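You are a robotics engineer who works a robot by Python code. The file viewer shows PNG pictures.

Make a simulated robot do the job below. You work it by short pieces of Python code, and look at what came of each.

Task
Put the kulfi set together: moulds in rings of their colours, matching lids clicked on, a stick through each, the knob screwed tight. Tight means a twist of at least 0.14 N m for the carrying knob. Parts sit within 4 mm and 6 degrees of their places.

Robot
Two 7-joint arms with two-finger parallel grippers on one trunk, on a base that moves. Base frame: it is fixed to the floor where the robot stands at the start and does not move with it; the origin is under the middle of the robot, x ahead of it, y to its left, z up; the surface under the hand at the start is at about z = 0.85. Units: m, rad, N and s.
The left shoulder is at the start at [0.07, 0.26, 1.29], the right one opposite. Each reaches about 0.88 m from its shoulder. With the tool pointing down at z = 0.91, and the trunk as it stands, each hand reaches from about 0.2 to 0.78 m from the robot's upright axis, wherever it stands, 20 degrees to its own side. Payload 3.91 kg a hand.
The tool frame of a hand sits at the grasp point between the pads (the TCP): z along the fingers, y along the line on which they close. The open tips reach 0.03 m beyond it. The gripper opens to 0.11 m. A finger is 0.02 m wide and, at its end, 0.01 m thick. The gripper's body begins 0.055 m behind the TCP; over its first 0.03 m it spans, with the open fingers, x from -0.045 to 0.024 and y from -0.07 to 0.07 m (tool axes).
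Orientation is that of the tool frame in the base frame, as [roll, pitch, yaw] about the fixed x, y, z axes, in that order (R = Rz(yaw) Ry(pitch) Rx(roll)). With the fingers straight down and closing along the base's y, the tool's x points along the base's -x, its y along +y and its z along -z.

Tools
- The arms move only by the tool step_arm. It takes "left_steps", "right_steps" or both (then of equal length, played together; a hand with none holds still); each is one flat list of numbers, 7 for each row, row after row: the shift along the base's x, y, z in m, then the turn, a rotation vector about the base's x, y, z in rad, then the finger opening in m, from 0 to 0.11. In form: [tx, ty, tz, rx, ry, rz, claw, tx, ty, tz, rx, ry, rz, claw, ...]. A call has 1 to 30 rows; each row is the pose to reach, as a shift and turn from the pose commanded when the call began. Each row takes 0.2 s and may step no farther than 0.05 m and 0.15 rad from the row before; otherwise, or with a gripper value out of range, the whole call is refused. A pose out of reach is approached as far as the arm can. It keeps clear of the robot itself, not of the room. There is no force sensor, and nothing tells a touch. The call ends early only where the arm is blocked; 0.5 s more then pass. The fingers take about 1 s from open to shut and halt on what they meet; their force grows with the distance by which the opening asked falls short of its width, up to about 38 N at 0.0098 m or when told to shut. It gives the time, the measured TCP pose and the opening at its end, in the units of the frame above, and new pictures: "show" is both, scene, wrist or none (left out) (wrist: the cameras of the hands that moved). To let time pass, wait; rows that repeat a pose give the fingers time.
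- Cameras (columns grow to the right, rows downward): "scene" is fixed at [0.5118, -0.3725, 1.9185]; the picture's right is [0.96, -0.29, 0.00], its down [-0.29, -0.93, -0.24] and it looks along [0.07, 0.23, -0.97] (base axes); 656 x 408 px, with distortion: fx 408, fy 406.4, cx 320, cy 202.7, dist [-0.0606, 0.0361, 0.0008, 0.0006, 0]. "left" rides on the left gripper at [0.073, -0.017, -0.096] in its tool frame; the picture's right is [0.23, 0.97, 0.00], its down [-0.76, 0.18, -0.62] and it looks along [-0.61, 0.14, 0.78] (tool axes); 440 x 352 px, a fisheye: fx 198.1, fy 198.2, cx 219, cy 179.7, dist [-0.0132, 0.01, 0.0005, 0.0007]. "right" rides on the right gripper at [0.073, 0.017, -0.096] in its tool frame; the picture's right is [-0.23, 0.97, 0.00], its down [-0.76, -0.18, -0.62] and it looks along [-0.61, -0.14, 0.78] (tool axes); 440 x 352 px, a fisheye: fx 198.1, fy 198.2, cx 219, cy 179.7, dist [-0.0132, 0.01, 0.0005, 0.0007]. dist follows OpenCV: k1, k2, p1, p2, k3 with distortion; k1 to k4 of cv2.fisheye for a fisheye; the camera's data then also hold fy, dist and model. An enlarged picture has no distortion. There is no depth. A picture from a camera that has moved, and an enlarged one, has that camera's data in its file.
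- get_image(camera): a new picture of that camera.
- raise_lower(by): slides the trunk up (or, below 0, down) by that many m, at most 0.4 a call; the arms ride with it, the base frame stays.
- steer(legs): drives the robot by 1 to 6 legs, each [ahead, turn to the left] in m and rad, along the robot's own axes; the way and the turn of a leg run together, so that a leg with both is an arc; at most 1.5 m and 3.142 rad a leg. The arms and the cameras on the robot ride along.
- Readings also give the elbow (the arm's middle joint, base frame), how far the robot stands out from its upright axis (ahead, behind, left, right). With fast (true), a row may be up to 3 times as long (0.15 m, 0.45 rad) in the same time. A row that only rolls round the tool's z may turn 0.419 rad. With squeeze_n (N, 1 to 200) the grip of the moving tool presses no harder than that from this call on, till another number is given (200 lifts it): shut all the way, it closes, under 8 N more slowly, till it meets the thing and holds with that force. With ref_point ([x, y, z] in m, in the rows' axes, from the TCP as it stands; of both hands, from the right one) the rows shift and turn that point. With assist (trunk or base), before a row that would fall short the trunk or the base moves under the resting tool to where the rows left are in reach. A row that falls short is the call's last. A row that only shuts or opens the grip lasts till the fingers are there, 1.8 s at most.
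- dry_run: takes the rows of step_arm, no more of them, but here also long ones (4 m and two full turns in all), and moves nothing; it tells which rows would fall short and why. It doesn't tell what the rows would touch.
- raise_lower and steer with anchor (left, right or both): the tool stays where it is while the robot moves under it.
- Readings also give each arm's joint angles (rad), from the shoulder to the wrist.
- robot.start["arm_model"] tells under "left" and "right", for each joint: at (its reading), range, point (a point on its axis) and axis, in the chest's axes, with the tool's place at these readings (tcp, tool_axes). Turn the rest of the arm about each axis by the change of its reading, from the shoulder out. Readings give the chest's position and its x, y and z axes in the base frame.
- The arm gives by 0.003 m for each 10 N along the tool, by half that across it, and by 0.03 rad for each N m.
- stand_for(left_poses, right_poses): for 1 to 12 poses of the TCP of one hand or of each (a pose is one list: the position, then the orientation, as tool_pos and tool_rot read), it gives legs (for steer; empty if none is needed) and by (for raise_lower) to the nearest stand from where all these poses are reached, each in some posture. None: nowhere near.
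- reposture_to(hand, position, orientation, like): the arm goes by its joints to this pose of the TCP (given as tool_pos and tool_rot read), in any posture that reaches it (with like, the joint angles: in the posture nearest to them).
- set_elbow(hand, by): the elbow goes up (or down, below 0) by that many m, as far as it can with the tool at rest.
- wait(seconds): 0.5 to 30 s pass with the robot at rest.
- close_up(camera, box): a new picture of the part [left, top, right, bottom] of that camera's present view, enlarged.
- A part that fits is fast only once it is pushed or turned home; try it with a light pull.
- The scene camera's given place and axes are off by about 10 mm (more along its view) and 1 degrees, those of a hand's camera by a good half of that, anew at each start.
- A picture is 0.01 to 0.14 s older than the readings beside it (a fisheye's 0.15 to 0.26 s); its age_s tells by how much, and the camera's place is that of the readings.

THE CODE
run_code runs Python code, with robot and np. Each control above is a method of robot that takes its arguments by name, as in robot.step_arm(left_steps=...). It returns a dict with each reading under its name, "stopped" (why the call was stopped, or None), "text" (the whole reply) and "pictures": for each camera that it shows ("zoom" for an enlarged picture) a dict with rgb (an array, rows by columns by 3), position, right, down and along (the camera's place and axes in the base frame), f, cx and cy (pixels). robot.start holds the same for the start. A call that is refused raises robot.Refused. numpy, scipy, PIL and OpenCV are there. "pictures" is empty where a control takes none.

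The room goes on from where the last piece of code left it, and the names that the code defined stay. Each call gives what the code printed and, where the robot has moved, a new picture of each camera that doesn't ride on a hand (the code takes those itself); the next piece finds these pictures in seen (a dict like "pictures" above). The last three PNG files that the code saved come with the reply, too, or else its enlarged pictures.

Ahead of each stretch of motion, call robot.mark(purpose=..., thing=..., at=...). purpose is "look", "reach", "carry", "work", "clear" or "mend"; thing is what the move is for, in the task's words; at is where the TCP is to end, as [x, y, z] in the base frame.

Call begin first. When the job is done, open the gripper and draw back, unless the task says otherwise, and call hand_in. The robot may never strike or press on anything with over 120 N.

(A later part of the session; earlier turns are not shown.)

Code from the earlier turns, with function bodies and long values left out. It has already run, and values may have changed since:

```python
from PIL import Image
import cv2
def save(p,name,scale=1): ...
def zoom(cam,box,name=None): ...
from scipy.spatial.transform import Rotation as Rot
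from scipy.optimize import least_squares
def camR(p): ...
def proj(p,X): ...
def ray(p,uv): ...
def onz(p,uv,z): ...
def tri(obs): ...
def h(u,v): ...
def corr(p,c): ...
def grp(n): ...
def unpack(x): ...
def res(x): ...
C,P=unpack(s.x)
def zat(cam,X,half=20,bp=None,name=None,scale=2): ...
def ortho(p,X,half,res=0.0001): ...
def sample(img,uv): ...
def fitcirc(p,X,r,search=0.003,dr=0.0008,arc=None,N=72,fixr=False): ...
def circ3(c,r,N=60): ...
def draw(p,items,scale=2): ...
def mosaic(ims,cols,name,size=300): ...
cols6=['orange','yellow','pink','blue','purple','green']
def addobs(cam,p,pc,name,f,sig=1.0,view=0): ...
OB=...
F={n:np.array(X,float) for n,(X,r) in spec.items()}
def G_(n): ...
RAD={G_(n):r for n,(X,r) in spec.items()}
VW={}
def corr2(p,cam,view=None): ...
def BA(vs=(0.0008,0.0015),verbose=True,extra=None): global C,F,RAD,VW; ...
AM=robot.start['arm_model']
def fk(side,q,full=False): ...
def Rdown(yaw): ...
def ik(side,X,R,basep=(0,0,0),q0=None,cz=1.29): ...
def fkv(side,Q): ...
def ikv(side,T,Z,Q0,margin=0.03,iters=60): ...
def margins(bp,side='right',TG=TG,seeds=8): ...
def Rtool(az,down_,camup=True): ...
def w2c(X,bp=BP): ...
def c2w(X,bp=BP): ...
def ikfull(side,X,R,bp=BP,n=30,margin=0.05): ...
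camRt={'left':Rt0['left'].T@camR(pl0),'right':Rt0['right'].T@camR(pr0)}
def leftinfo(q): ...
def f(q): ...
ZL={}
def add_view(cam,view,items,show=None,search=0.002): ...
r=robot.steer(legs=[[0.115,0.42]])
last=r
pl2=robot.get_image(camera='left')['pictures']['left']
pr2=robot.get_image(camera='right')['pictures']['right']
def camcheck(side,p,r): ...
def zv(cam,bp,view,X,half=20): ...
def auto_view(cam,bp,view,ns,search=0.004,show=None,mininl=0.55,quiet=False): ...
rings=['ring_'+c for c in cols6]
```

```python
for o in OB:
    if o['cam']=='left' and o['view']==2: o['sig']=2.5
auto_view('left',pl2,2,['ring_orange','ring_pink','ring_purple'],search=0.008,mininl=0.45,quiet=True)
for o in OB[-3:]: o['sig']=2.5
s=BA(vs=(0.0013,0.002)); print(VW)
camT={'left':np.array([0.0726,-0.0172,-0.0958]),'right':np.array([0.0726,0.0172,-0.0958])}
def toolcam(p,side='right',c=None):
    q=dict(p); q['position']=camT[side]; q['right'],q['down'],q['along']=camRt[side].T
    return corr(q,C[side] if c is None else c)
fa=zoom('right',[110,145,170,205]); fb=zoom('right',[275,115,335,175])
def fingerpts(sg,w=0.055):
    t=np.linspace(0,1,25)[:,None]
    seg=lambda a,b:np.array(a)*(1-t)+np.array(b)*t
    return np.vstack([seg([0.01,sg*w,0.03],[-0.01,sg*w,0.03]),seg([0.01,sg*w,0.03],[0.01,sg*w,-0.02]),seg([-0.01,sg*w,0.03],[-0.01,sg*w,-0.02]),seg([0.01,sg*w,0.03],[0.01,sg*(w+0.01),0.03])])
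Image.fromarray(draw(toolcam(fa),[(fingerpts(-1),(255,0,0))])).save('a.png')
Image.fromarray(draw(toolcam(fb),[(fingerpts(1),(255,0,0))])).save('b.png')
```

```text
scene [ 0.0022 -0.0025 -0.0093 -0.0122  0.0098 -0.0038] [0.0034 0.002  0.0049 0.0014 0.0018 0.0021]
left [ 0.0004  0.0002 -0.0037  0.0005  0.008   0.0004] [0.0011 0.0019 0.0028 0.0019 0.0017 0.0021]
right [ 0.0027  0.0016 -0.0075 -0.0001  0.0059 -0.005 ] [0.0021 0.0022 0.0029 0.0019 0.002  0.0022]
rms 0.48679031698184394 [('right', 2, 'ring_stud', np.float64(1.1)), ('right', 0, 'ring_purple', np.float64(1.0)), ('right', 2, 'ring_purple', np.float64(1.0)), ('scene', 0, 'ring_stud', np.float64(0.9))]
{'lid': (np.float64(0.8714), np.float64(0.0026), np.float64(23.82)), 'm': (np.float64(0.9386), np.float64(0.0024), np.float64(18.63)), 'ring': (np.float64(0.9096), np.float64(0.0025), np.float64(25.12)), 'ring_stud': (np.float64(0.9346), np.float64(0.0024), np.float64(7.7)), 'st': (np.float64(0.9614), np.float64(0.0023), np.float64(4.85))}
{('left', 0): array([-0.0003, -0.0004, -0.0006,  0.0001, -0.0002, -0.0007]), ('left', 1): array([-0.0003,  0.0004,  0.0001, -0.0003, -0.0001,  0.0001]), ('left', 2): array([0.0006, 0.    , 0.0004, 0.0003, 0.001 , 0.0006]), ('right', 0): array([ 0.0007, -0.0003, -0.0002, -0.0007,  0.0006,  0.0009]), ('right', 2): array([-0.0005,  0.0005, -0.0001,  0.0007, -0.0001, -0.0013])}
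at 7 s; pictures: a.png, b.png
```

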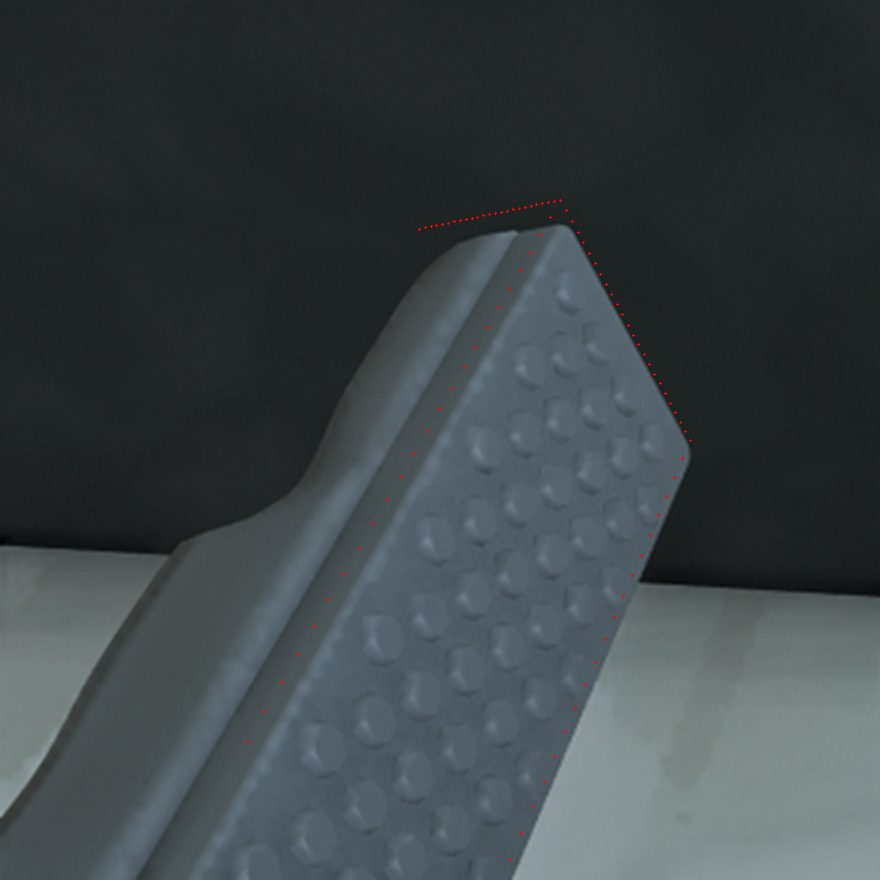

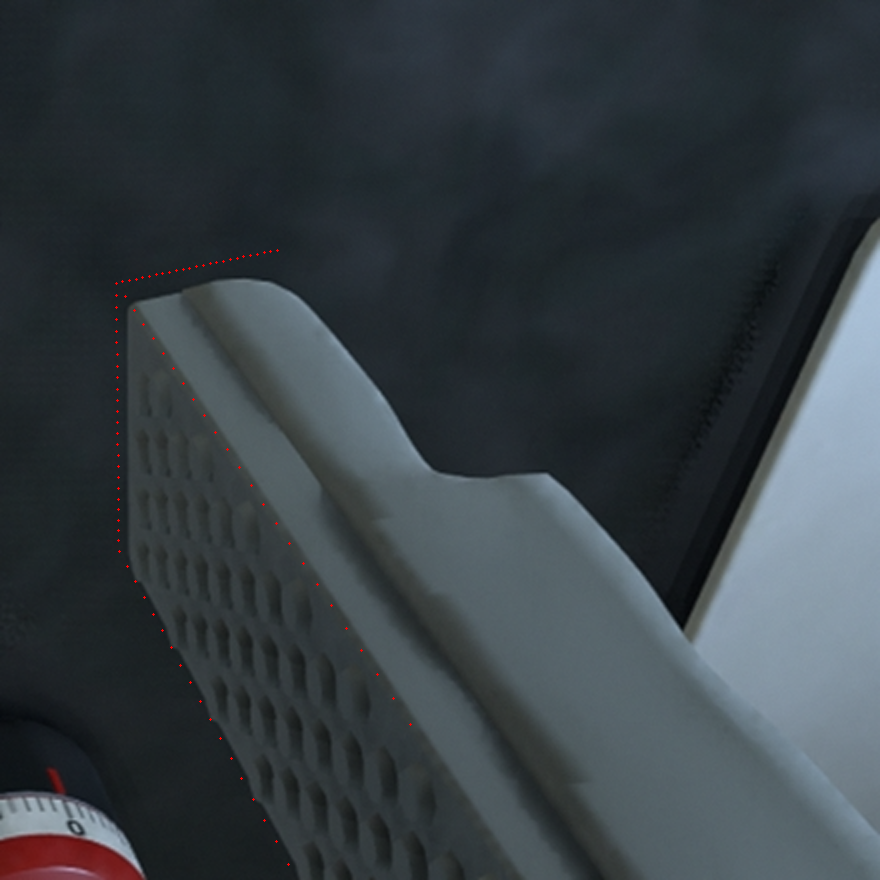

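```python
fobs=[(fa,h(568,221),[0.01,-0.055,0.03]),(fa,h(692,455),[-0.01,-0.055,0.03]),(fb,h(128,300),[0.01,0.055,0.03]),(fb,h(129,567),[-0.01,0.055,0.03])]
fedge=[(fa,h(200,868),[0.01,-0.055]),(fa,h(513,878),[-0.01,-0.055]),(fb,h(520,878),[0.01,0.055]),(fb,h(293,868),[-0.01,0.055])]
def fres(c):
    r=[]
    for p,uv,X in fobs:
        pc=toolcam(p,c=c); r+=list(np.cross(np.array(X)-pc['position'],ray(pc,uv))/0.0004)
    for p,uv,X in fedge:
        pc=toolcam(p,c=c); n=np.cross(ray(pc,uv),[0,0,1]); n/=np.linalg.norm(n); r.append((np.r_[X,0]-pc['position'])@n/0.0004)
    return np.array(r)
s_=least_squares(lambda c:np.r_[fres(c),c/[.006,.006,.006,.01,.01,.01]],np.zeros(6),x_scale=1e-3); print('fingers only',s_.x,s_.fun.round(1))
s=BA(vs=(0.0013,0.002),extra=lambda Cc:fres(Cc[2])); print(fres(C['right']).round(1)); print(VW)
def onplane(pc,uv,X,n):
    d=ray(pc,uv); return pc['position']+d*((np.array(X)-pc['position'])@n)/(d@n)
for p,uv in [(fa,(450,255)),(fa,(300,487)),(fa,(180,545)),(fa,(0,820)),(fb,(300,300)),(fb,(432,470)),(fb,(548,475)),(fb,(878,845))]:
    print(onplane(toolcam(p),h(*uv),[0.009,0,0],np.array([1,0,0.])))
```

```text
fingers only [ 0.0021  0.0004 -0.0068  0.0001  0.0059 -0.0045] [-0.2 -0.5 -0.4  0.1  0.6  0.4 -0.  -0.2  0.   0.1 -0.   0.1 -0.4  0.5 -0.3  0.1  0.3  0.1 -1.1  0.   0.6 -0.4]
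scene [ 0.0019 -0.0019 -0.0081 -0.012   0.0098 -0.0035] [0.0018 0.0016 0.0026 0.0014 0.0017 0.0018]
left [ 0.0005 -0.     -0.0033  0.0004  0.0082  0.0006] [0.0011 0.0013 0.0015 0.0018 0.0017 0.002 ]
right [ 0.0021  0.0004 -0.0069  0.0001  0.0058 -0.0047] [0.0003 0.0004 0.0005 0.0019 0.0018 0.0017]
rms 0.4879284100089688 [('right', 2, 'ring_stud', np.float64(1.1)), ('right', 0, 'ring_purple', np.float64(1.0)), ('right', 2, 'ring_purple', np.float64(1.0)), ('scene', 0, 'ring_stud', np.float64(0.9))]
{'lid': (np.float64(0.8709), np.float64(0.0013), np.float64(23.8)), 'm': (np.float64(0.938), np.float64(0.0012), np.float64(18.61)), 'ring': (np.float64(0.9091), np.float64(0.0012), np.float64(25.1)), 'ring_stud': (np.float64(0.9341), np.float64(0.0012), np.float64(7.69)), 'st': (np.float64(0.9609), np.float64(0.0011), np.float64(4.84))}
[-0.1 -0.6 -0.4  0.2  0.5  0.4 -0.1 -0.2  0.   0.  -0.1  0.1 -0.4  0.5 -0.4  0. ]
{('left', 0): array([-0.0008, -0.0008, -0.0006,  0.0002, -0.0006, -0.0006]), ('left', 1): array([-0.0001,  0.0006,  0.0001, -0.0005,  0.0001,  0.0001]), ('left', 2): array([0.001 , 0.0002, 0.0003, 0.0003, 0.0012, 0.0006]), ('right', 0): array([ 0.0011,  0.0002, -0.0003, -0.0009,  0.0006,  0.0009]), ('right', 2): array([-0.0002,  0.0008, -0.0003,  0.0005, -0.0002, -0.0012])}
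[ 0.009  -0.0636  0.03  ]
[ 0.009  -0.064   0.0056]
[ 0.009  -0.0699  0.0019]
[ 0.009  -0.0696 -0.0195]
[0.009  0.0647 0.0271]
[0.009  0.0644 0.0048]
[0.009  0.0693 0.0022]
[ 0.009   0.0693 -0.0301]
at 7 s; pictures: none, as the robot has not moved
```

```python
def oncyl(pc,uv,xy,r):
    d=ray(pc,uv); o=pc['position'][:2]-np.array(xy[:2]); a=d[:2]@d[:2]; b=o@d[:2]; c=o@o-r*r
    t=(-b-np.sqrt(max(b*b-a*c,0)))/a; return pc['position']+d*t
def onaxis(pc,uv,xy):
    d=ray(pc,uv); o=pc['position'][:2]-np.array(xy[:2]); t=-(o@d[:2])/(d[:2]@d[:2]); X=pc['position']+d*t
    return round(X[2],4),round(np.linalg.norm(X[:2]-xy[:2]),4)
pa=corr2(ZL['st1'],'left',1); pb=corr2(ZL['lid_green'],'left',1); pc_=corr2(ZL['m_orange'],'left',1)
print('lid bottom',oncyl(pb,h(488,505),F['lid_green'],0.0239),'seam',oncyl(pb,h(452,466),F['lid_green'],0.0239),'top',oncyl(pb,h(437,456),F['lid_green'],0.0239))
print('boss top',onaxis(pb,h(360,384),F['lid_green']),'boss edge',onaxis(pb,h(389,348),F['lid_green']),onaxis(pb,h(331,419),F['lid_green']),'funnel',onaxis(pb,h(380,360),F['lid_green']),onaxis(pb,h(340,408),F['lid_green']))
print('stick handle bottom',onaxis(pa,h(316,300),F['st1']),onaxis(pa,h(258,355),F['st1']),'handle top',onaxis(pa,h(187,160),F['st1']),onaxis(pa,h(119,236),F['st1']),'shaft',onaxis(pa,h(400,396),F['st1']),onaxis(pa,h(374,428),F['st1']))
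print('socket top',onaxis(pa,h(553,466),F['st1']),onaxis(pa,h(459,577),F['st1']),'bottom',onaxis(pa,h(689,598),F['st1']),onaxis(pa,h(601,700),F['st1']))
print('mould top',onaxis(pc_,h(326,215),F['m_orange']),onaxis(pc_,h(177,403),F['m_orange']),'low',onaxis(pc_,h(619,480),F['m_orange']),onaxis(pc_,h(510,607),F['m_orange']),'socket',onaxis(pc_,h(634,449),F['m_orange']),onaxis(pc_,h(497,625),F['m_orange']),onaxis(pc_,h(677,492),F['m_orange']),onaxis(pc_,h(548,660),F['m_orange']))
qa=zv('left',pl2,2,F['ring_stud'],14); save(qa,'a.png',2)
qb=zv('left',pl2,2,F['ring_pink']-[0,0,0.02],26); save(qb,'b.png',2)
for n in sorted(F): print(n,F[n])
```

```text
lid bottom [ 0.6506 -0.063   0.8584] seam [ 0.6498 -0.0641  0.8673] top [ 0.65   -0.0639  0.8703]
boss top (np.float64(0.879), np.float64(0.0)) boss edge (np.float64(0.8791), np.float64(0.0075)) (np.float64(0.8792), np.float64(0.0073)) funnel (np.float64(0.879), np.float64(0.0051)) (np.float64(0.8791), np.float64(0.005))
stick handle bottom (np.float64(0.9319), np.float64(0.0048)) (np.float64(0.9328), np.float64(0.0063)) handle top (np.float64(0.9584), np.float64(0.0069)) (np.float64(0.9584), np.float64(0.007)) shaft (np.float64(0.9134), np.float64(0.0029)) (np.float64(0.9131), np.float64(0.003))
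socket top (np.float64(0.8891), np.float64(0.0105)) (np.float64(0.8883), np.float64(0.0107)) bottom (np.float64(0.8587), np.float64(0.01)) (np.float64(0.8581), np.float64(0.0102))
mould top (np.float64(0.9379), np.float64(0.0204)) (np.float64(0.9377), np.float64(0.0204)) low (np.float64(0.8665), np.float64(0.0142)) (np.float64(0.8681), np.float64(0.0159)) socket (np.float64(0.8679), np.float64(0.0203)) (np.float64(0.8681), np.float64(0.0198)) (np.float64(0.8563), np.float64(0.0188)) (np.float64(0.8563), np.float64(0.0197))
lid_blue [ 0.6756 -0.169   0.8709]
lid_green [ 0.669  -0.0783  0.8709]
lid_orange [ 0.7204 -0.4067  0.8709]
lid_pink [ 0.6385 -0.5235  0.8709]
lid_purple [ 0.8282 -0.4776  0.8709]
lid_yellow [ 0.713  -0.2727  0.8709]
m_blue [ 0.7833 -0.277   0.938 ]
m_green [ 0.7986 -0.4076  0.938 ]
m_orange [ 0.7605 -0.081   0.938 ]
m_pink [ 0.7757 -0.2117  0.938 ]
m_purple [ 0.791  -0.3423  0.938 ]
m_yellow [ 0.7682 -0.1463  0.938 ]
ring_blue [0.6311 0.2122 0.9091]
ring_green [0.5593 0.1261 0.9091]
ring_orange [0.5702 0.0523 0.9091]
ring_pink [0.5483 0.2001 0.9091]
ring_purple [0.653  0.0646 0.9091]
ring_stud [0.6007 0.1323 0.9341]
ring_yellow [0.642  0.1384 0.9091]
st1 [ 0.576  -0.1009  0.9609]
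st2 [ 0.5872 -0.169   0.9609]
st3 [ 0.5948 -0.2342  0.9609]
st4 [ 0.6024 -0.2995  0.9609]
st5 [ 0.61   -0.3649  0.9609]
st6 [ 0.614  -0.4275  0.9609]
at 7 s; pictures: a.png, b.png
```

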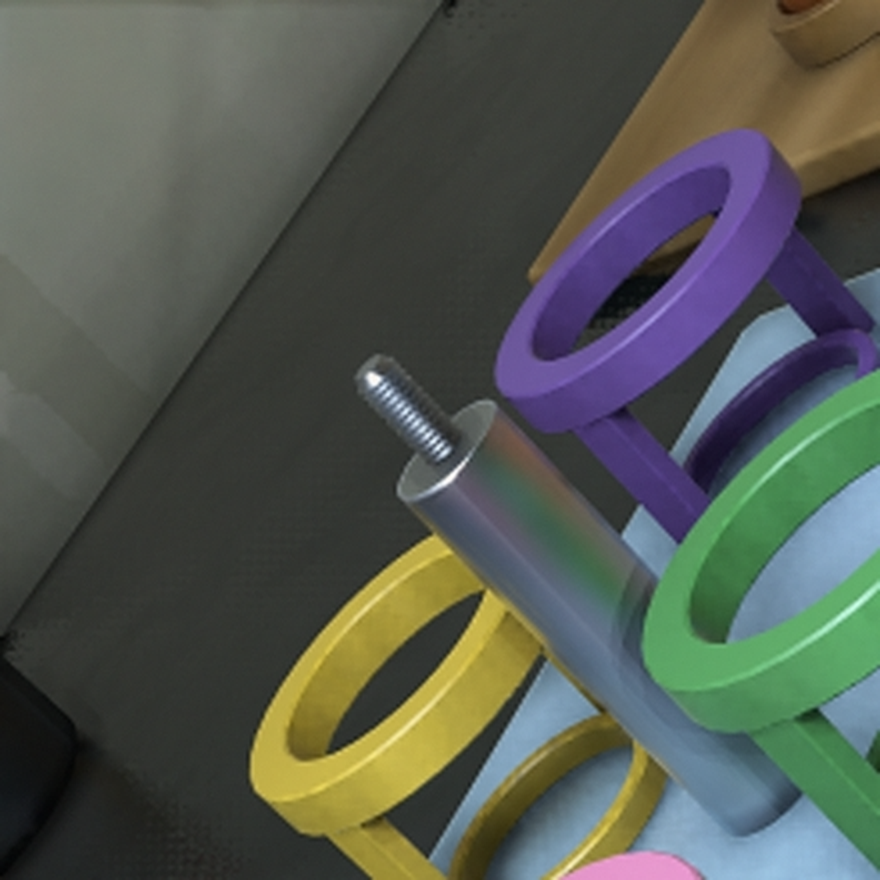

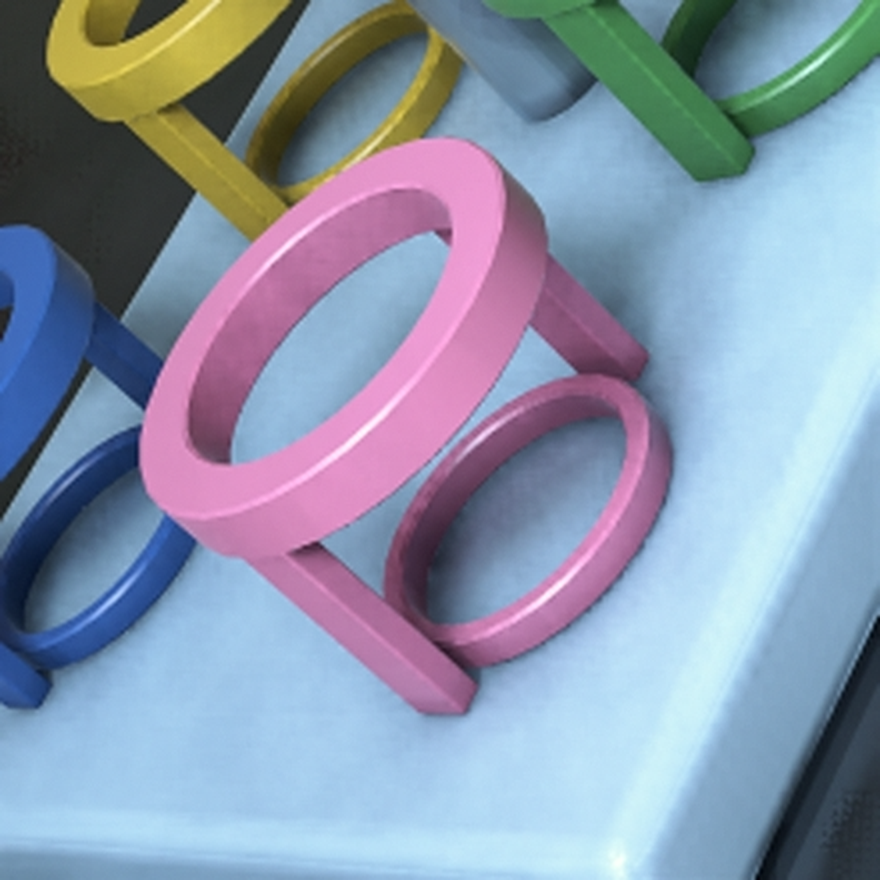

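```python
qa_=corr2(qa,'left',2); qb_=corr2(qb,'left',2)
print('stud top',onaxis(qa_,h(367,366),F['ring_stud']),'edges',onaxis(qa_,h(421,385),F['ring_stud']),onaxis(qa_,h(385,420),F['ring_stud']),'post bottom',onaxis(qa_,h(740,835),F['ring_stud']))
print('lower ring top',onaxis(qb_,h(620,379),F['ring_pink']),onaxis(qb_,h(412,639),F['ring_pink']),'inner',onaxis(qb_,h(612,396),F['ring_pink']),onaxis(qb_,h(420,620),F['ring_pink']),'bottom',oncyl(qb_,h(585,600),F['ring_pink'],0.0185))
print('upper inner',onaxis(qb_,h(435,193),F['ring_pink']),onaxis(qb_,h(203,457),F['ring_pink']),'ring bottom',oncyl(qb_,h(420,465),F['ring_pink'],0.0251))
print('plate corner',onz(qb_,h(618,858),0.868))
# full IK along the job for the J7 angle
BP=(0.112,0.023,0.414,1.29)
def iknear(side,X,R,q0,bp=BP,margin=0.02):
    m=AM[side]; lo,hi=np.array(m['range']).T; lo=lo+margin; hi=hi-margin; lo[6]=-9; hi[6]=9
    T=w2c(X,bp); Rt=(Rot.from_euler('z',-bp[2])*R).as_matrix(); Q=np.array([q0],float)
    for it in range(100):
        t,Rm,Pp,A=fkv(side,Q); e=np.c_[T-t,0.3*Rot.from_matrix(Rt@Rm.transpose(0,2,1)).as_rotvec()]
        J=np.concatenate([np.cross(A,t[:,None]-Pp),0.3*A],2).transpose(0,2,1)
        for k in range(2):
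            dq=np.einsum('nji,nj->ni',J,np.linalg.solve(J@J.transpose(0,2,1)+4e-4*np.eye(6),e[...,None])[...,0])
            blk=((Q<=lo+1e-6)&(dq<0))|((Q>=hi-1e-6)&(dq>0)); J=J*(~blk)[:,None,:]
        dq*=np.minimum(1,0.1/(np.abs(dq).max(1,keepdims=True)+1e-9)); Q=np.clip(Q+dq,lo,hi)
    return Q[0],np.linalg.norm(e)
q0=last['right_joint angles']
for n,z_ in [('m_orange',.945),('m_green',.945),('lid_purple',.89),('lid_pink',.89),('lid_green',.89),('st1',.965),('st6',.965),('ring_blue',.96),('ring_pink',.96),('ring_pink',1.08),('ring_orange',.96),('ring_purple',.96),('ring_stud',1.02)]:
    q,e=iknear('right',np.r_[F[n][:2],z_],Rdown(0.7),q0); print(n,q.round(2),round(e,4))
cur=np.array(last['right_tool_pos']); yaw0=0.414
for n,z_ in [('m_orange',.945),('m_green',.945),('lid_purple',.89),('lid_pink',.89),('st1',1.07),('ring_blue',.96),('ring_pink',.96),('ring_pink',1.08),('ring_orange',1.08)]:
    d=np.r_[F[n][:2],z_]-cur
    print(n,robot.dry_run(right_steps=[*d,0,0,0.8-yaw0,0.06])['text'])
```

```text
stud top (np.float64(0.9483), np.float64(0.0001)) edges (np.float64(0.942), np.float64(0.0031)) (np.float64(0.9422), np.float64(0.0027)) post bottom (np.float64(0.8701), np.float64(0.0067))
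lower ring top (np.float64(0.8786), np.float64(0.0182)) (np.float64(0.875), np.float64(0.0178)) inner (np.float64(0.8777), np.float64(0.0163)) (np.float64(0.8758), np.float64(0.0157)) bottom [0.5316 0.208  0.8735]
upper inner (np.float64(0.9101), np.float64(0.0184)) (np.float64(0.9088), np.float64(0.0181)) ring bottom [0.5259 0.2115 0.9026]
plate corner [0.5111 0.2328 0.868 ]
m_orange [ 1.73  0.67 -2.18  1.56 -1.06  0.13  2.16] 0.0
m_green [ 1.81  1.13 -2.4   1.16 -1.04  0.32  1.36] 0.0
lid_purple [ 1.47  0.98 -2.48  0.62 -0.8   0.7   1.25] 0.0
lid_pink [ 2.02  1.67 -2.48  1.45 -1.11  0.01  1.09] 0.0
lid_green [ 1.61  0.71 -2.17  1.85 -1.   -0.12  2.38] 0.0
st1 [ 1.75  0.8  -2.13  2.33 -1.17 -0.19  2.74] 0.0
st6 [ 1.97  1.72 -2.11  1.9  -1.45 -0.1   1.47] 0.0
ring_blue [ 1.68 -0.01 -2.05  1.36 -1.12  0.21  2.67] 0.0
ring_pink [ 1.69 -0.01 -1.99  1.66 -1.14  0.08  2.95] 0.0
ring_pink [ 1.92  0.03 -1.87  1.75 -1.22  0.29  3.01] 0.0
ring_orange [ 1.7   0.37 -2.03  2.07 -1.15 -0.08  2.94] 0.0
ring_purple [ 1.72  0.38 -2.06  1.76 -1.12  0.05  2.65] 0.0
ring_stud [ 1.81  0.21 -1.97  1.81 -1.18  0.15  2.86] 0.0
m_orange every row is in reach
m_green every row is in reach
lid_purple every row is in reach
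lid_pink every row is in reach
st1 every row is in reach
ring_blue every row is in reach
ring_pink every row is in reach
ring_pink every row is in reach
ring_orange every row is in reach
at 7 s; pictures: scene
```

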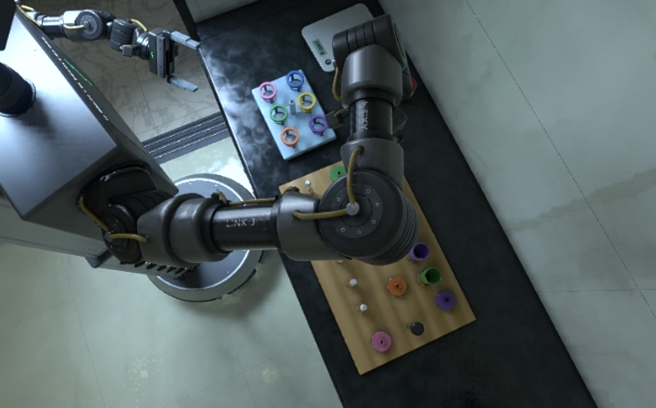

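```python
YAW=0.9
def tool_from(pc,side='right'):
    tc=toolcam(pc,side); Rt=camR(pc)@camR(tc).T
    U,_,Vt=np.linalg.svd(Rt); Rt=U@Vt
    return pc['position']-Rt@tc['position'],Rot.from_matrix(Rt)
cmd={}
t_,R_=tool_from(corr2(pr2,'right',2)); cmd['right']=[t_,R_,0.11]
print(t_,(R_*Rdown(0).inv()).as_rotvec(),last['right_tool_pos'])
def smooth(pts,blend):
    pts=[np.array(p,float) for p in pts]; out=[pts[0]]
    for i in range(1,len(pts)-1):
        a,b,c=pts[i-1],pts[i],pts[i+1]; la,lc=np.linalg.norm(b-a),np.linalg.norm(c-b)
        bl=blend[i-1] if np.ndim(blend) else blend
        ra=min(bl,la*(0.9 if i==1 else 0.5)); rc=min(bl,lc*(0.9 if i==len(pts)-2 else 0.5))
        p0=b+(a-b)/la*ra; p2=b+(c-b)/lc*rc
        for t in np.linspace(0,1,12): out.append((1-t)**2*p0+2*t*(1-t)*b+t*t*p2)
    out.append(pts[-1]); return np.array(out)
def plan(side,way,R=None,op=None,vmax=0.23,acc=0.45,blend=0.04,opspan=(0,1),rspan=(0,1),op0=None):
    p0,R0,o0=cmd[side]; R=R0 if R is None else R; op=o0 if op is None else op
    if op0 is not None: o0=op0
    path=smooth([p0]+list(way),blend); s=np.r_[0,np.cumsum(np.linalg.norm(np.diff(path,axis=0),axis=1))]; L=s[-1]
    rv=(R*R0.inv()).as_rotvec()
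    v=min(vmax,np.sqrt(L*acc)+1e-9); T=L/v+v/acc
    n=max(1,int(np.ceil(T/0.2-1e-6)),int(np.ceil(np.linalg.norm(rv)/0.1/(rspan[1]-rspan[0]))))
    rows=[]
    for k in range(1,n+1):
        t=T*k/n; ta=v/acc
        d=0.5*acc*t*t if t<ta else (L-0.5*acc*(T-t)**2 if t>T-ta else v*(t-ta/2))
        p=np.array([np.interp(d,s,path[:,i]) for i in range(3)])
        u=np.clip((k/n-rspan[0])/(rspan[1]-rspan[0]),0,1); u=0.5*u+0.5*(3*u*u-2*u**3)
        w=np.clip((k/n-opspan[0])/(opspan[1]-opspan[0]),0,1)
        rows.append(np.r_[p-p0,rv*u,o0+(op-o0)*w])
    return np.array(rows),[np.array(way[-1],float),R,op]
LOG=[]
def run(side,rows,end,**kw):
    global last
    r=robot.step_arm(**{side+'_steps':[float(x) for x in np.ravel(rows)]},**kw); last=r; cmd[side]=end
    e=np.array(r[side+'_tool_pos'])-end[0]; er=(Rot.from_euler('xyz',r[side+'_tool_rot'])*end[1].inv()).as_rotvec()
    LOG.append((side,end[0].copy(),r[side+'_tool_pos'],r[side+'_tool_rot']))
    print('t=%.1f rows=%d read-cmd mm'%(r['time'],len(rows)),(e*1000).round(1),'mrad',(er*1000).round(0),'open',r[side+'_opening'],'q',np.round(r[side+'_joint angles'],2),'chest z',r['chest position'][2],'STOPPED '+str(r['stopped']) if r['stopped'] else '')
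    if r['stopped']: print(r['text']); raise RuntimeError('stopped')
    return r
def go(way,side='right',R=None,op=None,squeeze=None,**kw):
    rows,end=plan(side,way,R,op,**kw)
    return run(side,rows,end,**({'squeeze_n':squeeze} if squeeze else {}))
def grip(op,side='right',squeeze=None):
    p,R,_=cmd[side]
    return run(side,[[0,0,0,0,0,0,op]],[p,R,op],**({'squeeze_n':squeeze} if squeeze else {}))
def mark(purpose,thing,at): robot.mark(purpose=purpose,thing=thing,at=[float(x) for x in at])
M=F['m_orange']
mark('reach','orange mould',M+[0,0,0.008])
go([M+[0,0,0.12],M+[0,0,0.05]],R=Rdown(YAW),op=0.058,blend=0.06)
pr=robot.get_image(camera='right')['pictures']['right']; save(pr,'a.png',2)
```

```text
[ 0.7089 -0.0903  1.1886] [ 0.001  -0.0002  0.4138] [0.7071, -0.0898, 1.1873]
t=9.2 rows=8 read-cmd mm [-1.7 -0.9  0.4] mrad [-5. -1.  3.] open 0.0582 q [ 1.85  0.68 -2.22  1.62 -1.09  0.19  2.  ] chest z 1.2883
at 9 s; pictures: scene, a.png
```

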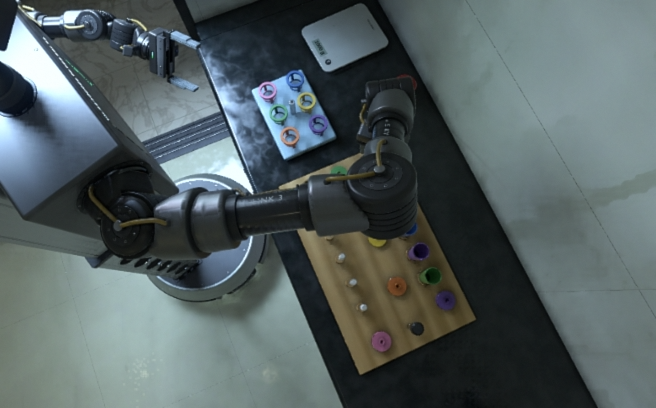

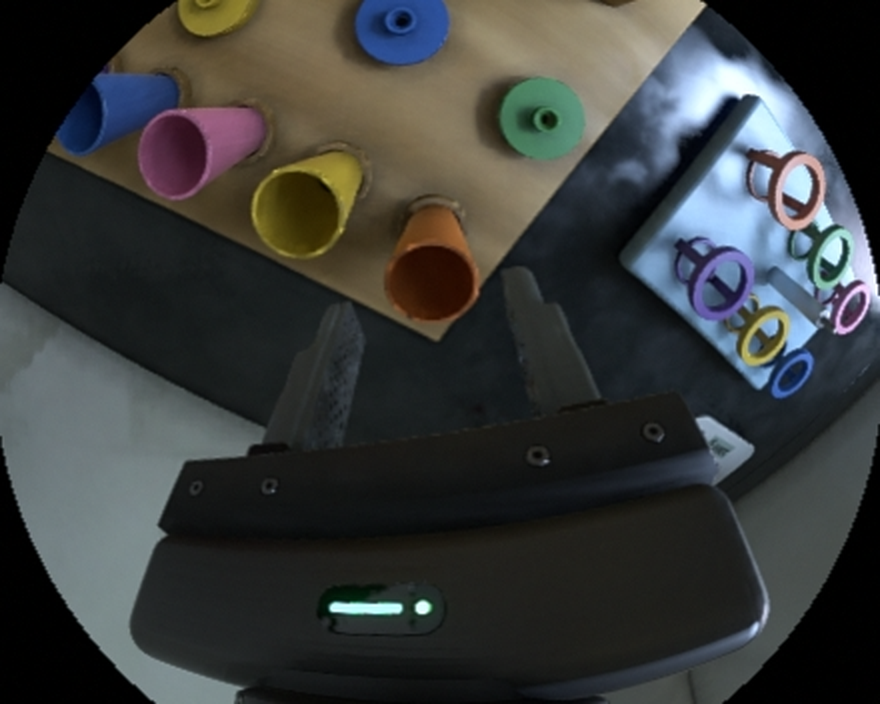

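```python
vid=[2]
def visible(bp,cam,view,X,maxang=62):
    pc=corr2(bp,cam,view); v=(X-pc['position'])@camR(pc); ang=np.degrees(np.arctan2(np.hypot(v[0],v[1]),v[2]))
    u,w=proj(pc,X)[0]
    return ang<maxang and 12<u<428 and 10<w<200
def resect(cam,view,vs=(0.002,0.003)):
    oo=[o for o in OB if o['cam']==cam and o['view']==view]
    def f(x):
        r=[]
        for o in oo:
            pc=corr(corr(o['p'],C[cam]),x); v=F[o['name']]-pc['position']; d=np.linalg.norm(v)
            r+=list((v-ray(pc,o['uv'])*d)/(0.00015*o['sig']))+[(o['ratio']*d-RAD[G_(o['name'])])/(0.0001*o['sig'])]
        return np.r_[r,x/([vs[0]]*3+[vs[1]]*3)]
    s=least_squares(f,np.zeros(6),x_scale=1e-3); s=least_squares(f,s.x,x_scale=1e-3,loss='soft_l1',f_scale=2.); VW[cam,view]=s.x
    return {o['name']:round(float(np.linalg.norm(s.fun[4*i:4*i+3])*0.15),2) for i,o in enumerate(oo)}
def locate(ns,show=None,quiet=True,search=0.004,mininl=0.55,setcmd=True):
    global pr,view
    vid[0]+=1; view=vid[0]
    pr=robot.get_image(camera='right')['pictures']['right']
    ns=[n for n in ns if visible(pr,'right',view,F[n])]
    auto_view('right',pr,view,ns,search=search,show=show,quiet=quiet,mininl=mininl)
    e=resect('right',view)
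    t,R=tool_from(corr2(pr,'right',view))
    print('view',view,'res mm',e); print('  tcp',t,'seen-cmd mm',((t-cmd['right'][0])*1000).round(1),'mrad',((R*cmd['right'][1].inv()).as_rotvec()*1000).round(0),'seen-read',((t-last['right_tool_pos'])*1000).round(1))
    return t,R
t_,R_=locate(['m_orange','m_yellow','m_pink','lid_green','lid_blue','ring_purple','ring_orange'],show='a.png',quiet=False)
s=BA(vs=(0.0013,0.002),extra=lambda Cc:fres(Cc[2]))
t_,R_=tool_from(corr2(pr,'right',view)); print(t_,F['m_orange'],(R_*Rdown(YAW).inv()).as_rotvec())
```

```text
m_orange d=[-0.6  1.4] r=18.52 inl=0.90
m_yellow d=[-0.6  1.7] r=18.54 inl=0.96
m_pink d=[-0.5  2. ] r=18.58 inl=0.93
lid_green d=[-0.4  1.4] r=23.52 inl=0.92
lid_blue d=[-0.2  1.5] r=23.72 inl=0.58
ring_purple d=[0.1 0.4] r=24.73 inl=0.81
ring_orange d=[0.3 0.4] r=24.83 inl=0.89
view 3 res mm {'m_orange': 0.04, 'm_yellow': 0.05, 'm_pink': 0.05, 'lid_green': 0.17, 'lid_blue': 0.06, 'ring_purple': 0.19, 'ring_orange': 0.11}
  tcp [ 0.7594 -0.0824  0.9897] seen-cmd mm [-1.1 -1.4  1.6] mrad [-1.  1. -1.] seen-read [ 0.6 -0.5  1.3]
scene [ 0.0016 -0.0019 -0.0076 -0.0117  0.01   -0.0041] [0.0017 0.0015 0.0025 0.0014 0.0016 0.0017]
left [ 0.0007  0.     -0.0034  0.0002  0.0081  0.0002] [0.001  0.0012 0.0014 0.0018 0.0016 0.0019]
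right [ 0.002   0.0003 -0.007  -0.0008  0.0065 -0.0047] [0.0003 0.0003 0.0004 0.0017 0.0017 0.0016]
rms 0.5015835647083026 [('right', 2, 'ring_stud', np.float64(1.2)), ('right', 0, 'ring_purple', np.float64(1.1)), ('left', 0, 'm_yellow', np.float64(1.0)), ('right', 3, 'ring_purple', np.float64(0.9))]
{'lid': (np.float64(0.871), np.float64(0.0011), np.float64(23.78)), 'm': (np.float64(0.9381), np.float64(0.001), np.float64(18.61)), 'ring': (np.float64(0.909), np.float64(0.001), np.float64(25.08)), 'ring_stud': (np.float64(0.9341), np.float64(0.0011), np.float64(7.69)), 'st': (np.float64(0.9608), np.float64(0.001), np.float64(4.84))}
[ 0.7593 -0.0819  0.9896] [ 0.7604 -0.0805  0.9381] [-0.0027  0.0006 -0.001 ]
at 9 s; pictures: a.png
```

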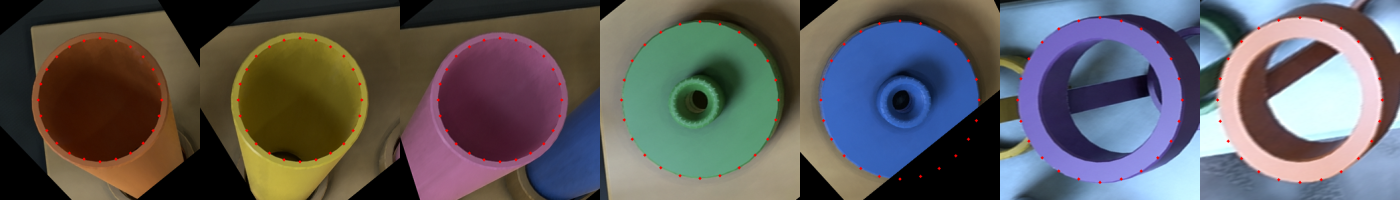

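```python
def setcmd(t,R=None):
    cmd['right'][0]=np.array(t)
    if R is not None: cmd['right'][1]=R
setcmd(t_)
M=F['m_orange'].copy(); Rg=F['ring_orange']
go([M+[0,0,0.008]])
grip(0.0,squeeze=15)
mark('carry','orange mould',np.r_[Rg[:2],0.959])
go([np.r_[M[:2],1.035],np.r_[Rg[:2],1.045],np.r_[Rg[:2],1.013]],blend=[0.05,0.03])
t_,R_=locate(rings+['ring_stud','lid_green'],show='b.png',quiet=False); save(pr,'a.png',2)
q=zv('left',pl2,2,np.r_[Rg[:2],0.95],32); save(q,'c.png',2)
```

```text
t=10.4 rows=4 read-cmd mm [-0.6  1.  -0.3] mrad [ 1.  1. -4.] open 0.0582 q [ 1.71  0.68 -2.15  1.55 -1.08  0.12  1.96] chest z 1.2932 
t=12.0 rows=1 read-cmd mm [ 0.4  0.2 -1.3] mrad [ 1.  1. -4.] open 0.0399 q [ 1.7   0.68 -2.15  1.55 -1.08  0.12  1.96] chest z 1.2932 
t=14.5 rows=10 read-cmd mm [-0.3 -0.5 -2.9] mrad [ 1.  1. -4.] open 0.0399 q [ 1.79  0.39 -1.96  2.12 -1.21  0.02  2.78] chest z 1.2903 
ring_orange d=[-0.6  0.4] r=25.23 inl=0.62
ring_yellow d=[-0.4  0.6] r=24.86 inl=0.44 (left out)
ring_pink d=[-0.6 -0.1] r=25.29 inl=0.85
ring_purple d=[-0.1  0.8] r=25.16 inl=0.35 (left out)
ring_green d=[-0.6  0.1] r=25.18 inl=0.53 (left out)
ring_stud d=[ 0.7 -0.7] r=7.71 inl=0.39 (left out)
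lid_green d=[-0.6  0.5] r=23.76 inl=0.99
view 4 res mm {'ring_orange': 0.08, 'ring_pink': 0.1, 'lid_green': 0.03}
  tcp [0.5728 0.0524 1.011 ] seen-cmd mm [ 2.8 -0.3 -2. ] mrad [ 1.  0. -4.] seen-read [3.  0.3 0.9]
at 15 s; pictures: scene, b.png, a.png, c.png
```

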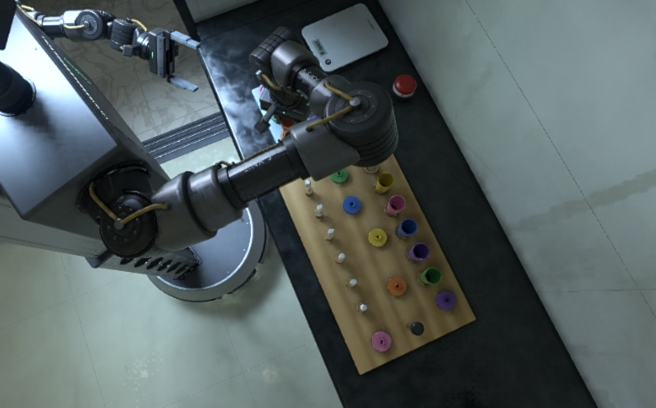

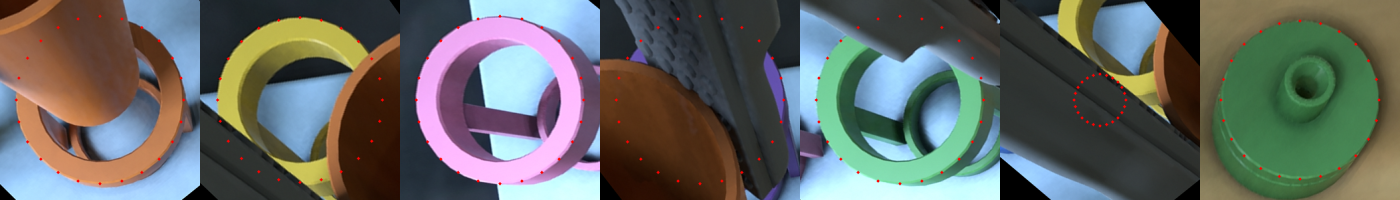

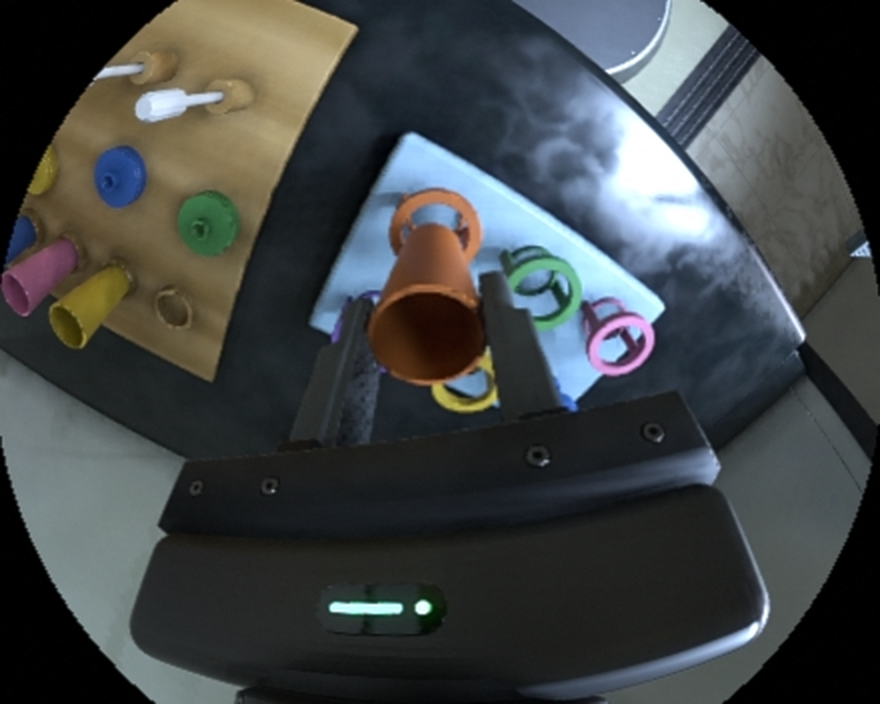

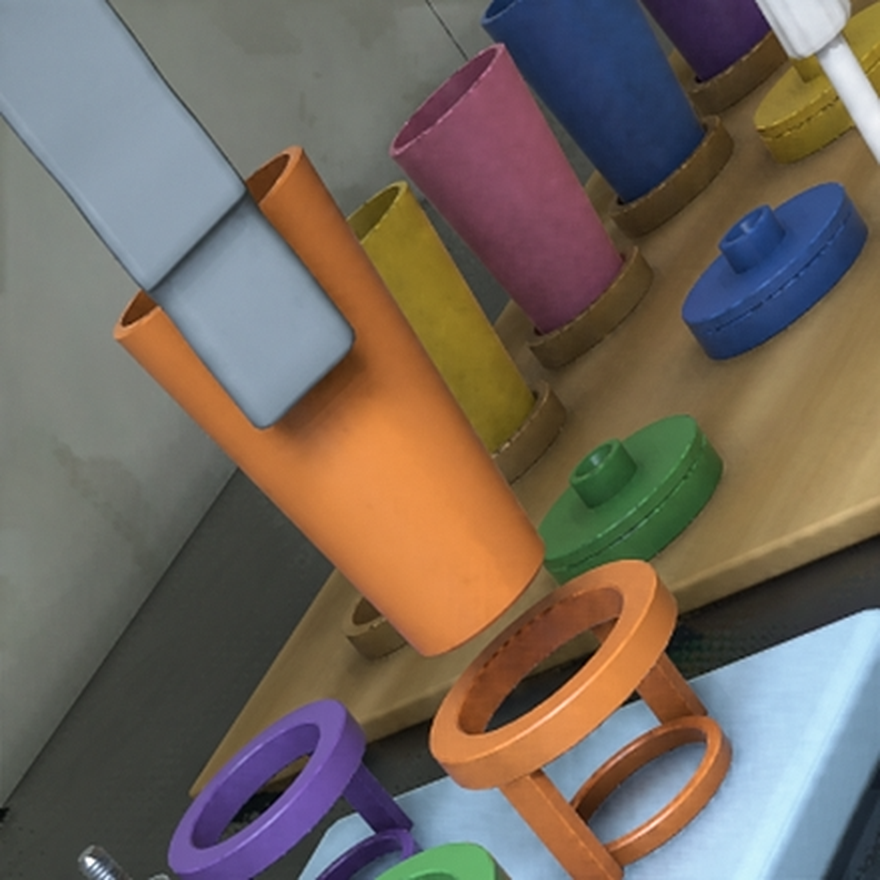

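```python
def axisvec(x): 
    a=np.array([x[3],x[4],1.]); return a/np.linalg.norm(a)
def modelpts(pc,x,feats):
    """points on the outline and a second point just outside; feats: ('sil',h0,r0,h1,r1[,n]) or ('circ',h,r,'all'|'near'|'far'[,n])"""
    a=axisvec(x); o=np.array(x[:3]); P_=[];T_=[]
    for ft in feats:
        if ft[0]=='sil':
            _,h0,r0,h1,r1=ft[:5]; n=ft[5] if len(ft)>5 else 14; k=(r1-r0)/(h1-h0)
            v=pc['position']-(o+a*h0); hv=v@a; u=v-a*hv; D=np.linalg.norm(u); u/=D; w=np.cross(a,u)
            cs=np.clip((r0+k*hv)/D,-1,1); sn=np.sqrt(1-cs*cs)
            for sg in (1,-1):
                e=u*cs+w*sn*sg
                for t in np.linspace(0,1,n):
                    P_.append(o+a*(h0+(h1-h0)*t)+e*(r0+(r1-r0)*t)); T_.append(a+e*k)
        else:
            _,hh,r,wh=ft[:4]; n=ft[4] if len(ft)>4 else 24
            v=pc['position']-(o+a*hh); u=v-a*(v@a); u/=np.linalg.norm(u); w=np.cross(a,u)
            lo,hi={'all':(0,2*np.pi*(1-1/n)),'near':(-1.25,1.25),'far':(np.pi-1.5,np.pi+1.5)}[wh] if isinstance(wh,str) else wh
            for t in np.linspace(lo,hi,n):
                P_.append(o+a*hh+r*(u*np.cos(t)+w*np.sin(t))); T_.append(-u*np.sin(t)+w*np.cos(t))
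    return np.array(P_),np.array(T_)
def fitrev(views,x0,prior=(0.004,0.004,0.004,0.05,0.05),ranges=(0.003,0.0012,0.0006),show=None,label=''):
    x=np.array(x0,float); x0=x.copy()
    imgs=[cv2.GaussianBlur(np.sqrt(pc['rgb'].astype(np.float32)),(0,0),0.8) for pc,_ in views]
    for it,rg in enumerate(ranges):
        E=[]
        for (pc,feats),img in zip(views,imgs):
            P_,T_=modelpts(pc,x,feats); uv=proj(pc,P_); t=proj(pc,P_+T_*1e-4)-uv; t/=np.linalg.norm(t,axis=1,keepdims=True); n=np.c_[-t[:,1],t[:,0]]
            pix=np.linalg.norm(P_-pc['position'],axis=1).mean()/pc['f']; k=max(rg/pix,2.0); s=np.linspace(-k,k,int(k*8)+1)
            q=uv[:,None]+s[None,:,None]*n[:,None]; G=0
            for tt in (-1.5,0,1.5): G=G+sample(img,q+0.7*n[:,None]+tt*t[:,None])-sample(img,q-0.7*n[:,None]+tt*t[:,None])
            G=np.linalg.norm(G,axis=-1); j=(G*(1-0.35*(s/k)**2)).argmax(1); j2=np.clip(j[:,None]+np.arange(-3,4),0,len(s)-1); j=j2[np.arange(len(j)),np.take_along_axis(G,j2,1).argmax(1)]
            H,W=img.shape[:2]; ok=(j>0)&(j<len(s)-1)&(uv[:,0]>2)&(uv[:,0]<W-3)&(uv[:,1]>2)&(uv[:,1]<H-3)&(G.max(1)>0.5)
            E.append((uv+s[j][:,None]*n,n,ok,pix))
        sc_=max(0.00015,rg/5)
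        def f(x):
            r=[(((proj(pc,modelpts(pc,x,feats)[0])-e)*n).sum(1)*pix/sc_)[ok] for (pc,feats),(e,n,ok,pix) in zip(views,E)]
            return np.concatenate(r+[(x-x0)/prior*0.7])
        s=least_squares(f,x,loss='cauchy',x_scale=[1e-3]*3+[1e-2]*2); x=s.x
    inl=[];i=0
    for e,n,ok,pix in E: inl.append(round(float((np.abs(s.fun[i:i+ok.sum()])*sc_<0.0003).sum()/len(ok)),2)); i+=ok.sum()
    print(label,'fit',x[:3],'tilt mrad',(x[3:]*1000).round(0),'inl',inl)
    if show: mosaic([draw(pc,[(modelpts(pc,x,feats)[0],(255,0,0))],2) for pc,feats in views],len(views),show,640)
    return x
def rzoom(X,half): return corr2(zv('right',pr,view,X,half),'right',view)
lview=[2]
def lzoom(X,half): return corr2(zv('left',pl2,lview[0],X,half),'left',lview[0])
MR=lambda hh:0.0204+(0.0204-0.0146)/0.08*hh   # hh<=0 below the rim
mould_R=[('circ',0,0.0186,'all',30),('sil',-0.02,MR(-0.02),-0.075,MR(-0.075)),('circ',-0.08,MR(-0.08),'near',10)]
mould_L=[('sil',-0.004,MR(-0.004),-0.076,MR(-0.076),20),('circ',-0.08,MR(-0.08),'near',12)]
def held_mould(t,show='a.png'):
    X=t-[0,0,0.008]
    x=fitrev([(rzoom(X-[0,0,0.025],58),mould_R),(lzoom(X-[0,0,0.04],34),mould_L)],np.r_[X,0,0],show=show)
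    return x
x=held_mould(t_); print('rim-tcp',x[:3]-t_,'bottom-ring',x[:3]-axisvec(x)*0.08-Rg)
```

```text
fit [0.5727 0.052  1.0036] tilt mrad [10. -2.] inl [0.79, 0.73]
rim-tcp [-0.0001 -0.0004 -0.0073] bottom-ring [ 0.0019 -0.0005  0.0146]
at 15 s; pictures: a.png
```

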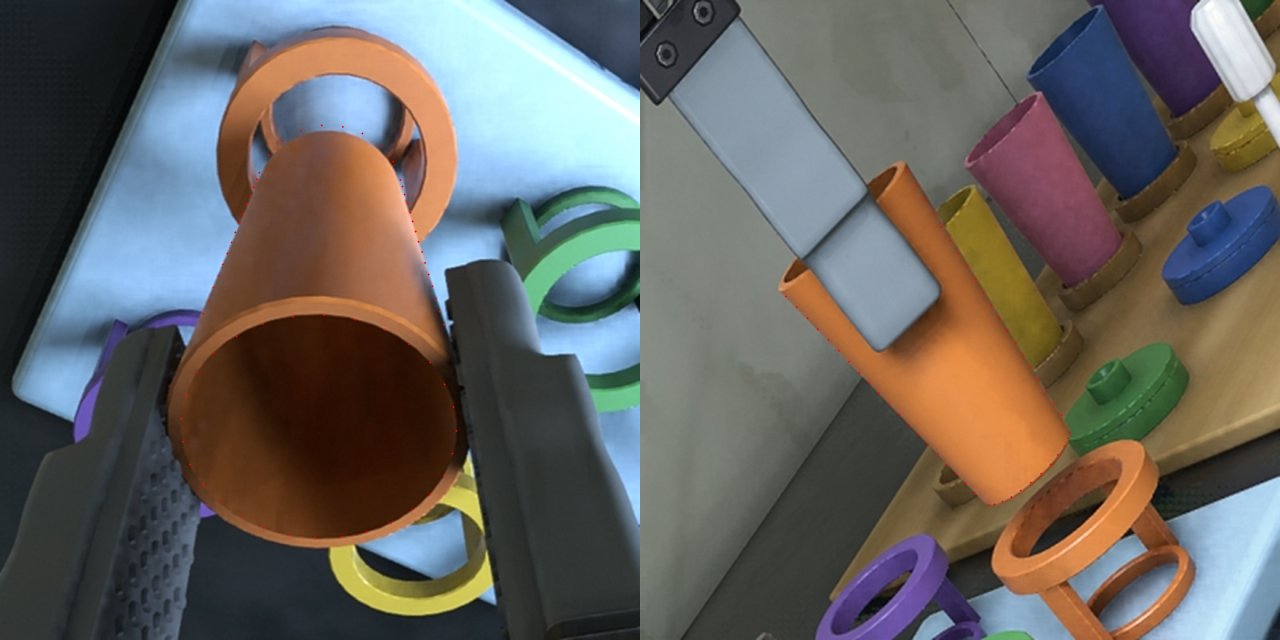

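```python
def lower_mould(t,x,Rg,zb=0.8712):
    setcmd(t); mid=x[:3]-axisvec(x)*0.06; d=Rg[:2]-mid[:2]; dz=zb-(x[2]-0.08)
    go([t+np.r_[d,-0.012],t+np.r_[d,dz]],blend=0.008,vmax=0.08,acc=0.25)
lower_mould(t_,x,Rg)
t_,R_=locate(['ring_green','ring_pink','lid_green','ring_purple','ring_yellow'],mininl=0.45)
x=held_mould(t_); print('rim-tcp',x[:3]-t_,'bottom-ring',x[:3]-axisvec(x)*0.08-Rg)
```

```text
t=15.9 rows=5 read-cmd mm [-3.  -1.2  0.2] mrad [ 1.  1. -4.] open 0.0399 q [ 1.69  0.37 -2.02  2.07 -1.16 -0.08  2.75] chest z 1.2898 
view 5 res mm {'ring_green': 0.04, 'lid_green': 0.05}
  tcp [0.5708 0.0527 0.9615] seen-cmd mm [ 0.  -0.2  3. ] mrad [-4.  2. -5.] seen-read [3.1 1.  2.8]
 fit [0.5706 0.0522 0.9541] tilt mrad [16.  2.] inl [0.69, 0.5]
rim-tcp [-0.0001 -0.0005 -0.0074] bottom-ring [-0.0007 -0.0006 -0.0349]
at 16 s; pictures: scene, a.png
```

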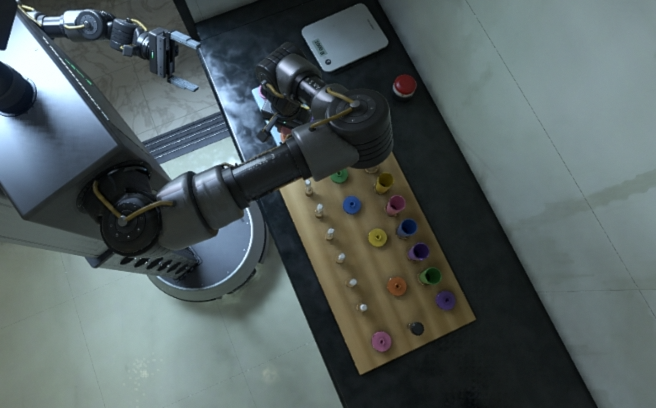

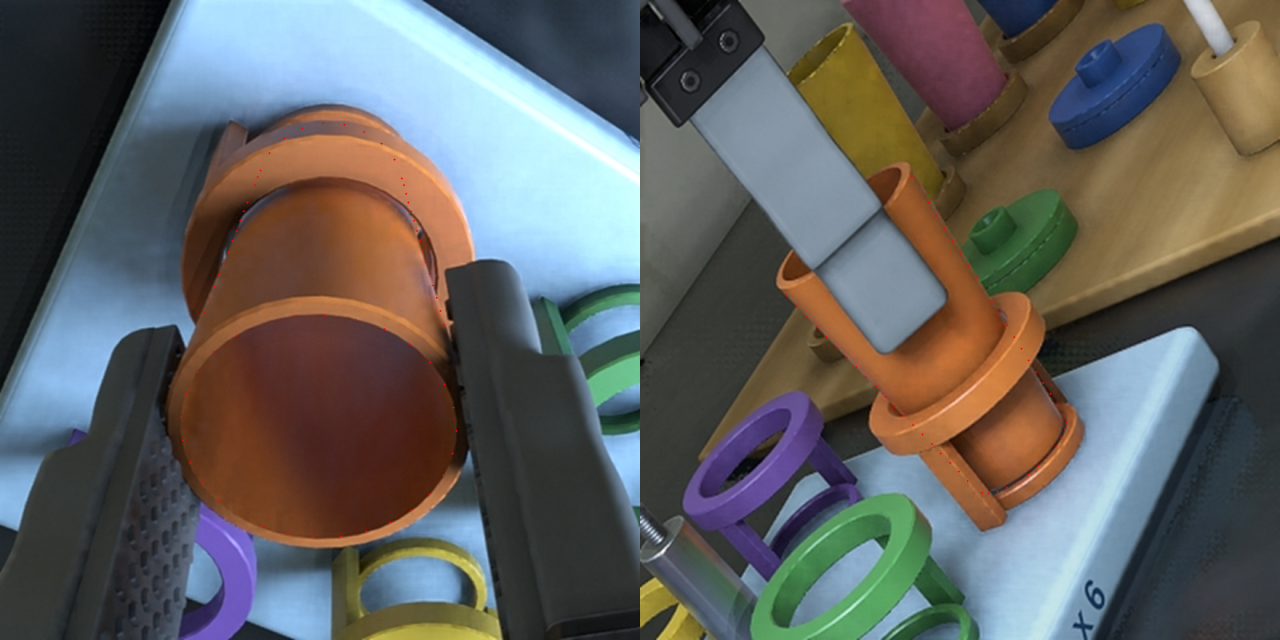

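```python
moulds_left=['m_yellow','m_pink','m_blue','m_purple','m_green']
lids_left=['lid_'+c for c in cols6]
def leave_and_reach(thing,X,op,zc=1.02,R=None,rel=None,prev=''):
    p=cmd['right'][0].copy()
    mark('clear',prev,p); grip(rel or op)
    mark('reach',thing,X)
    go([np.r_[p[:2],zc],np.r_[X[:2],max(zc,X[2]+0.02)],X],op=op,R=R,blend=[0.035,0.04],opspan=(0.3,0.8),rspan=(0.2,0.9))
leave_and_reach('yellow mould',F['m_yellow']+[0,0,0.05],0.058,prev='orange mould')
t_,R_=locate(moulds_left+lids_left)
x=fitrev([(lzoom(np.r_[Rg[:2],0.93],30),[('circ',0,0.0186,'all',30),('sil',-0.004,MR(-0.004),-0.036,MR(-0.036),14)])],np.r_[Rg[:2],0.953,0,0],prior=(0.0005,0.0005,0.004,0.02,0.02),show='a.png')
```

```text
t=16.6 rows=1 read-cmd mm [-2.8 -1.   0.2] mrad [ 1.  1. -4.] open 0.0575 q [ 1.69  0.37 -2.02  2.07 -1.16 -0.08  2.74] chest z 1.2898 
t=19.2 rows=11 read-cmd mm [-1.2  1.5  1.6] mrad [-1.  2. -4.] open 0.0575 q [ 1.82  0.83 -2.16  1.61 -1.16  0.15  1.85] chest z 1.2923 
view 6 res mm {'m_yellow': 0.04, 'm_pink': 0.02, 'm_blue': 0.02, 'lid_yellow': 0.05, 'lid_blue': 0.14, 'lid_green': 0.12}
  tcp [ 0.7667 -0.1443  0.9908] seen-cmd mm [-1.3  1.5  2.8] mrad [-1.  5. -3.] seen-read [-0.2  0.   1.1]
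 fit [0.5701 0.0521 0.9514] tilt mrad [ 81. -30.] inl [0.5]
at 19 s; pictures: scene, a.png
```

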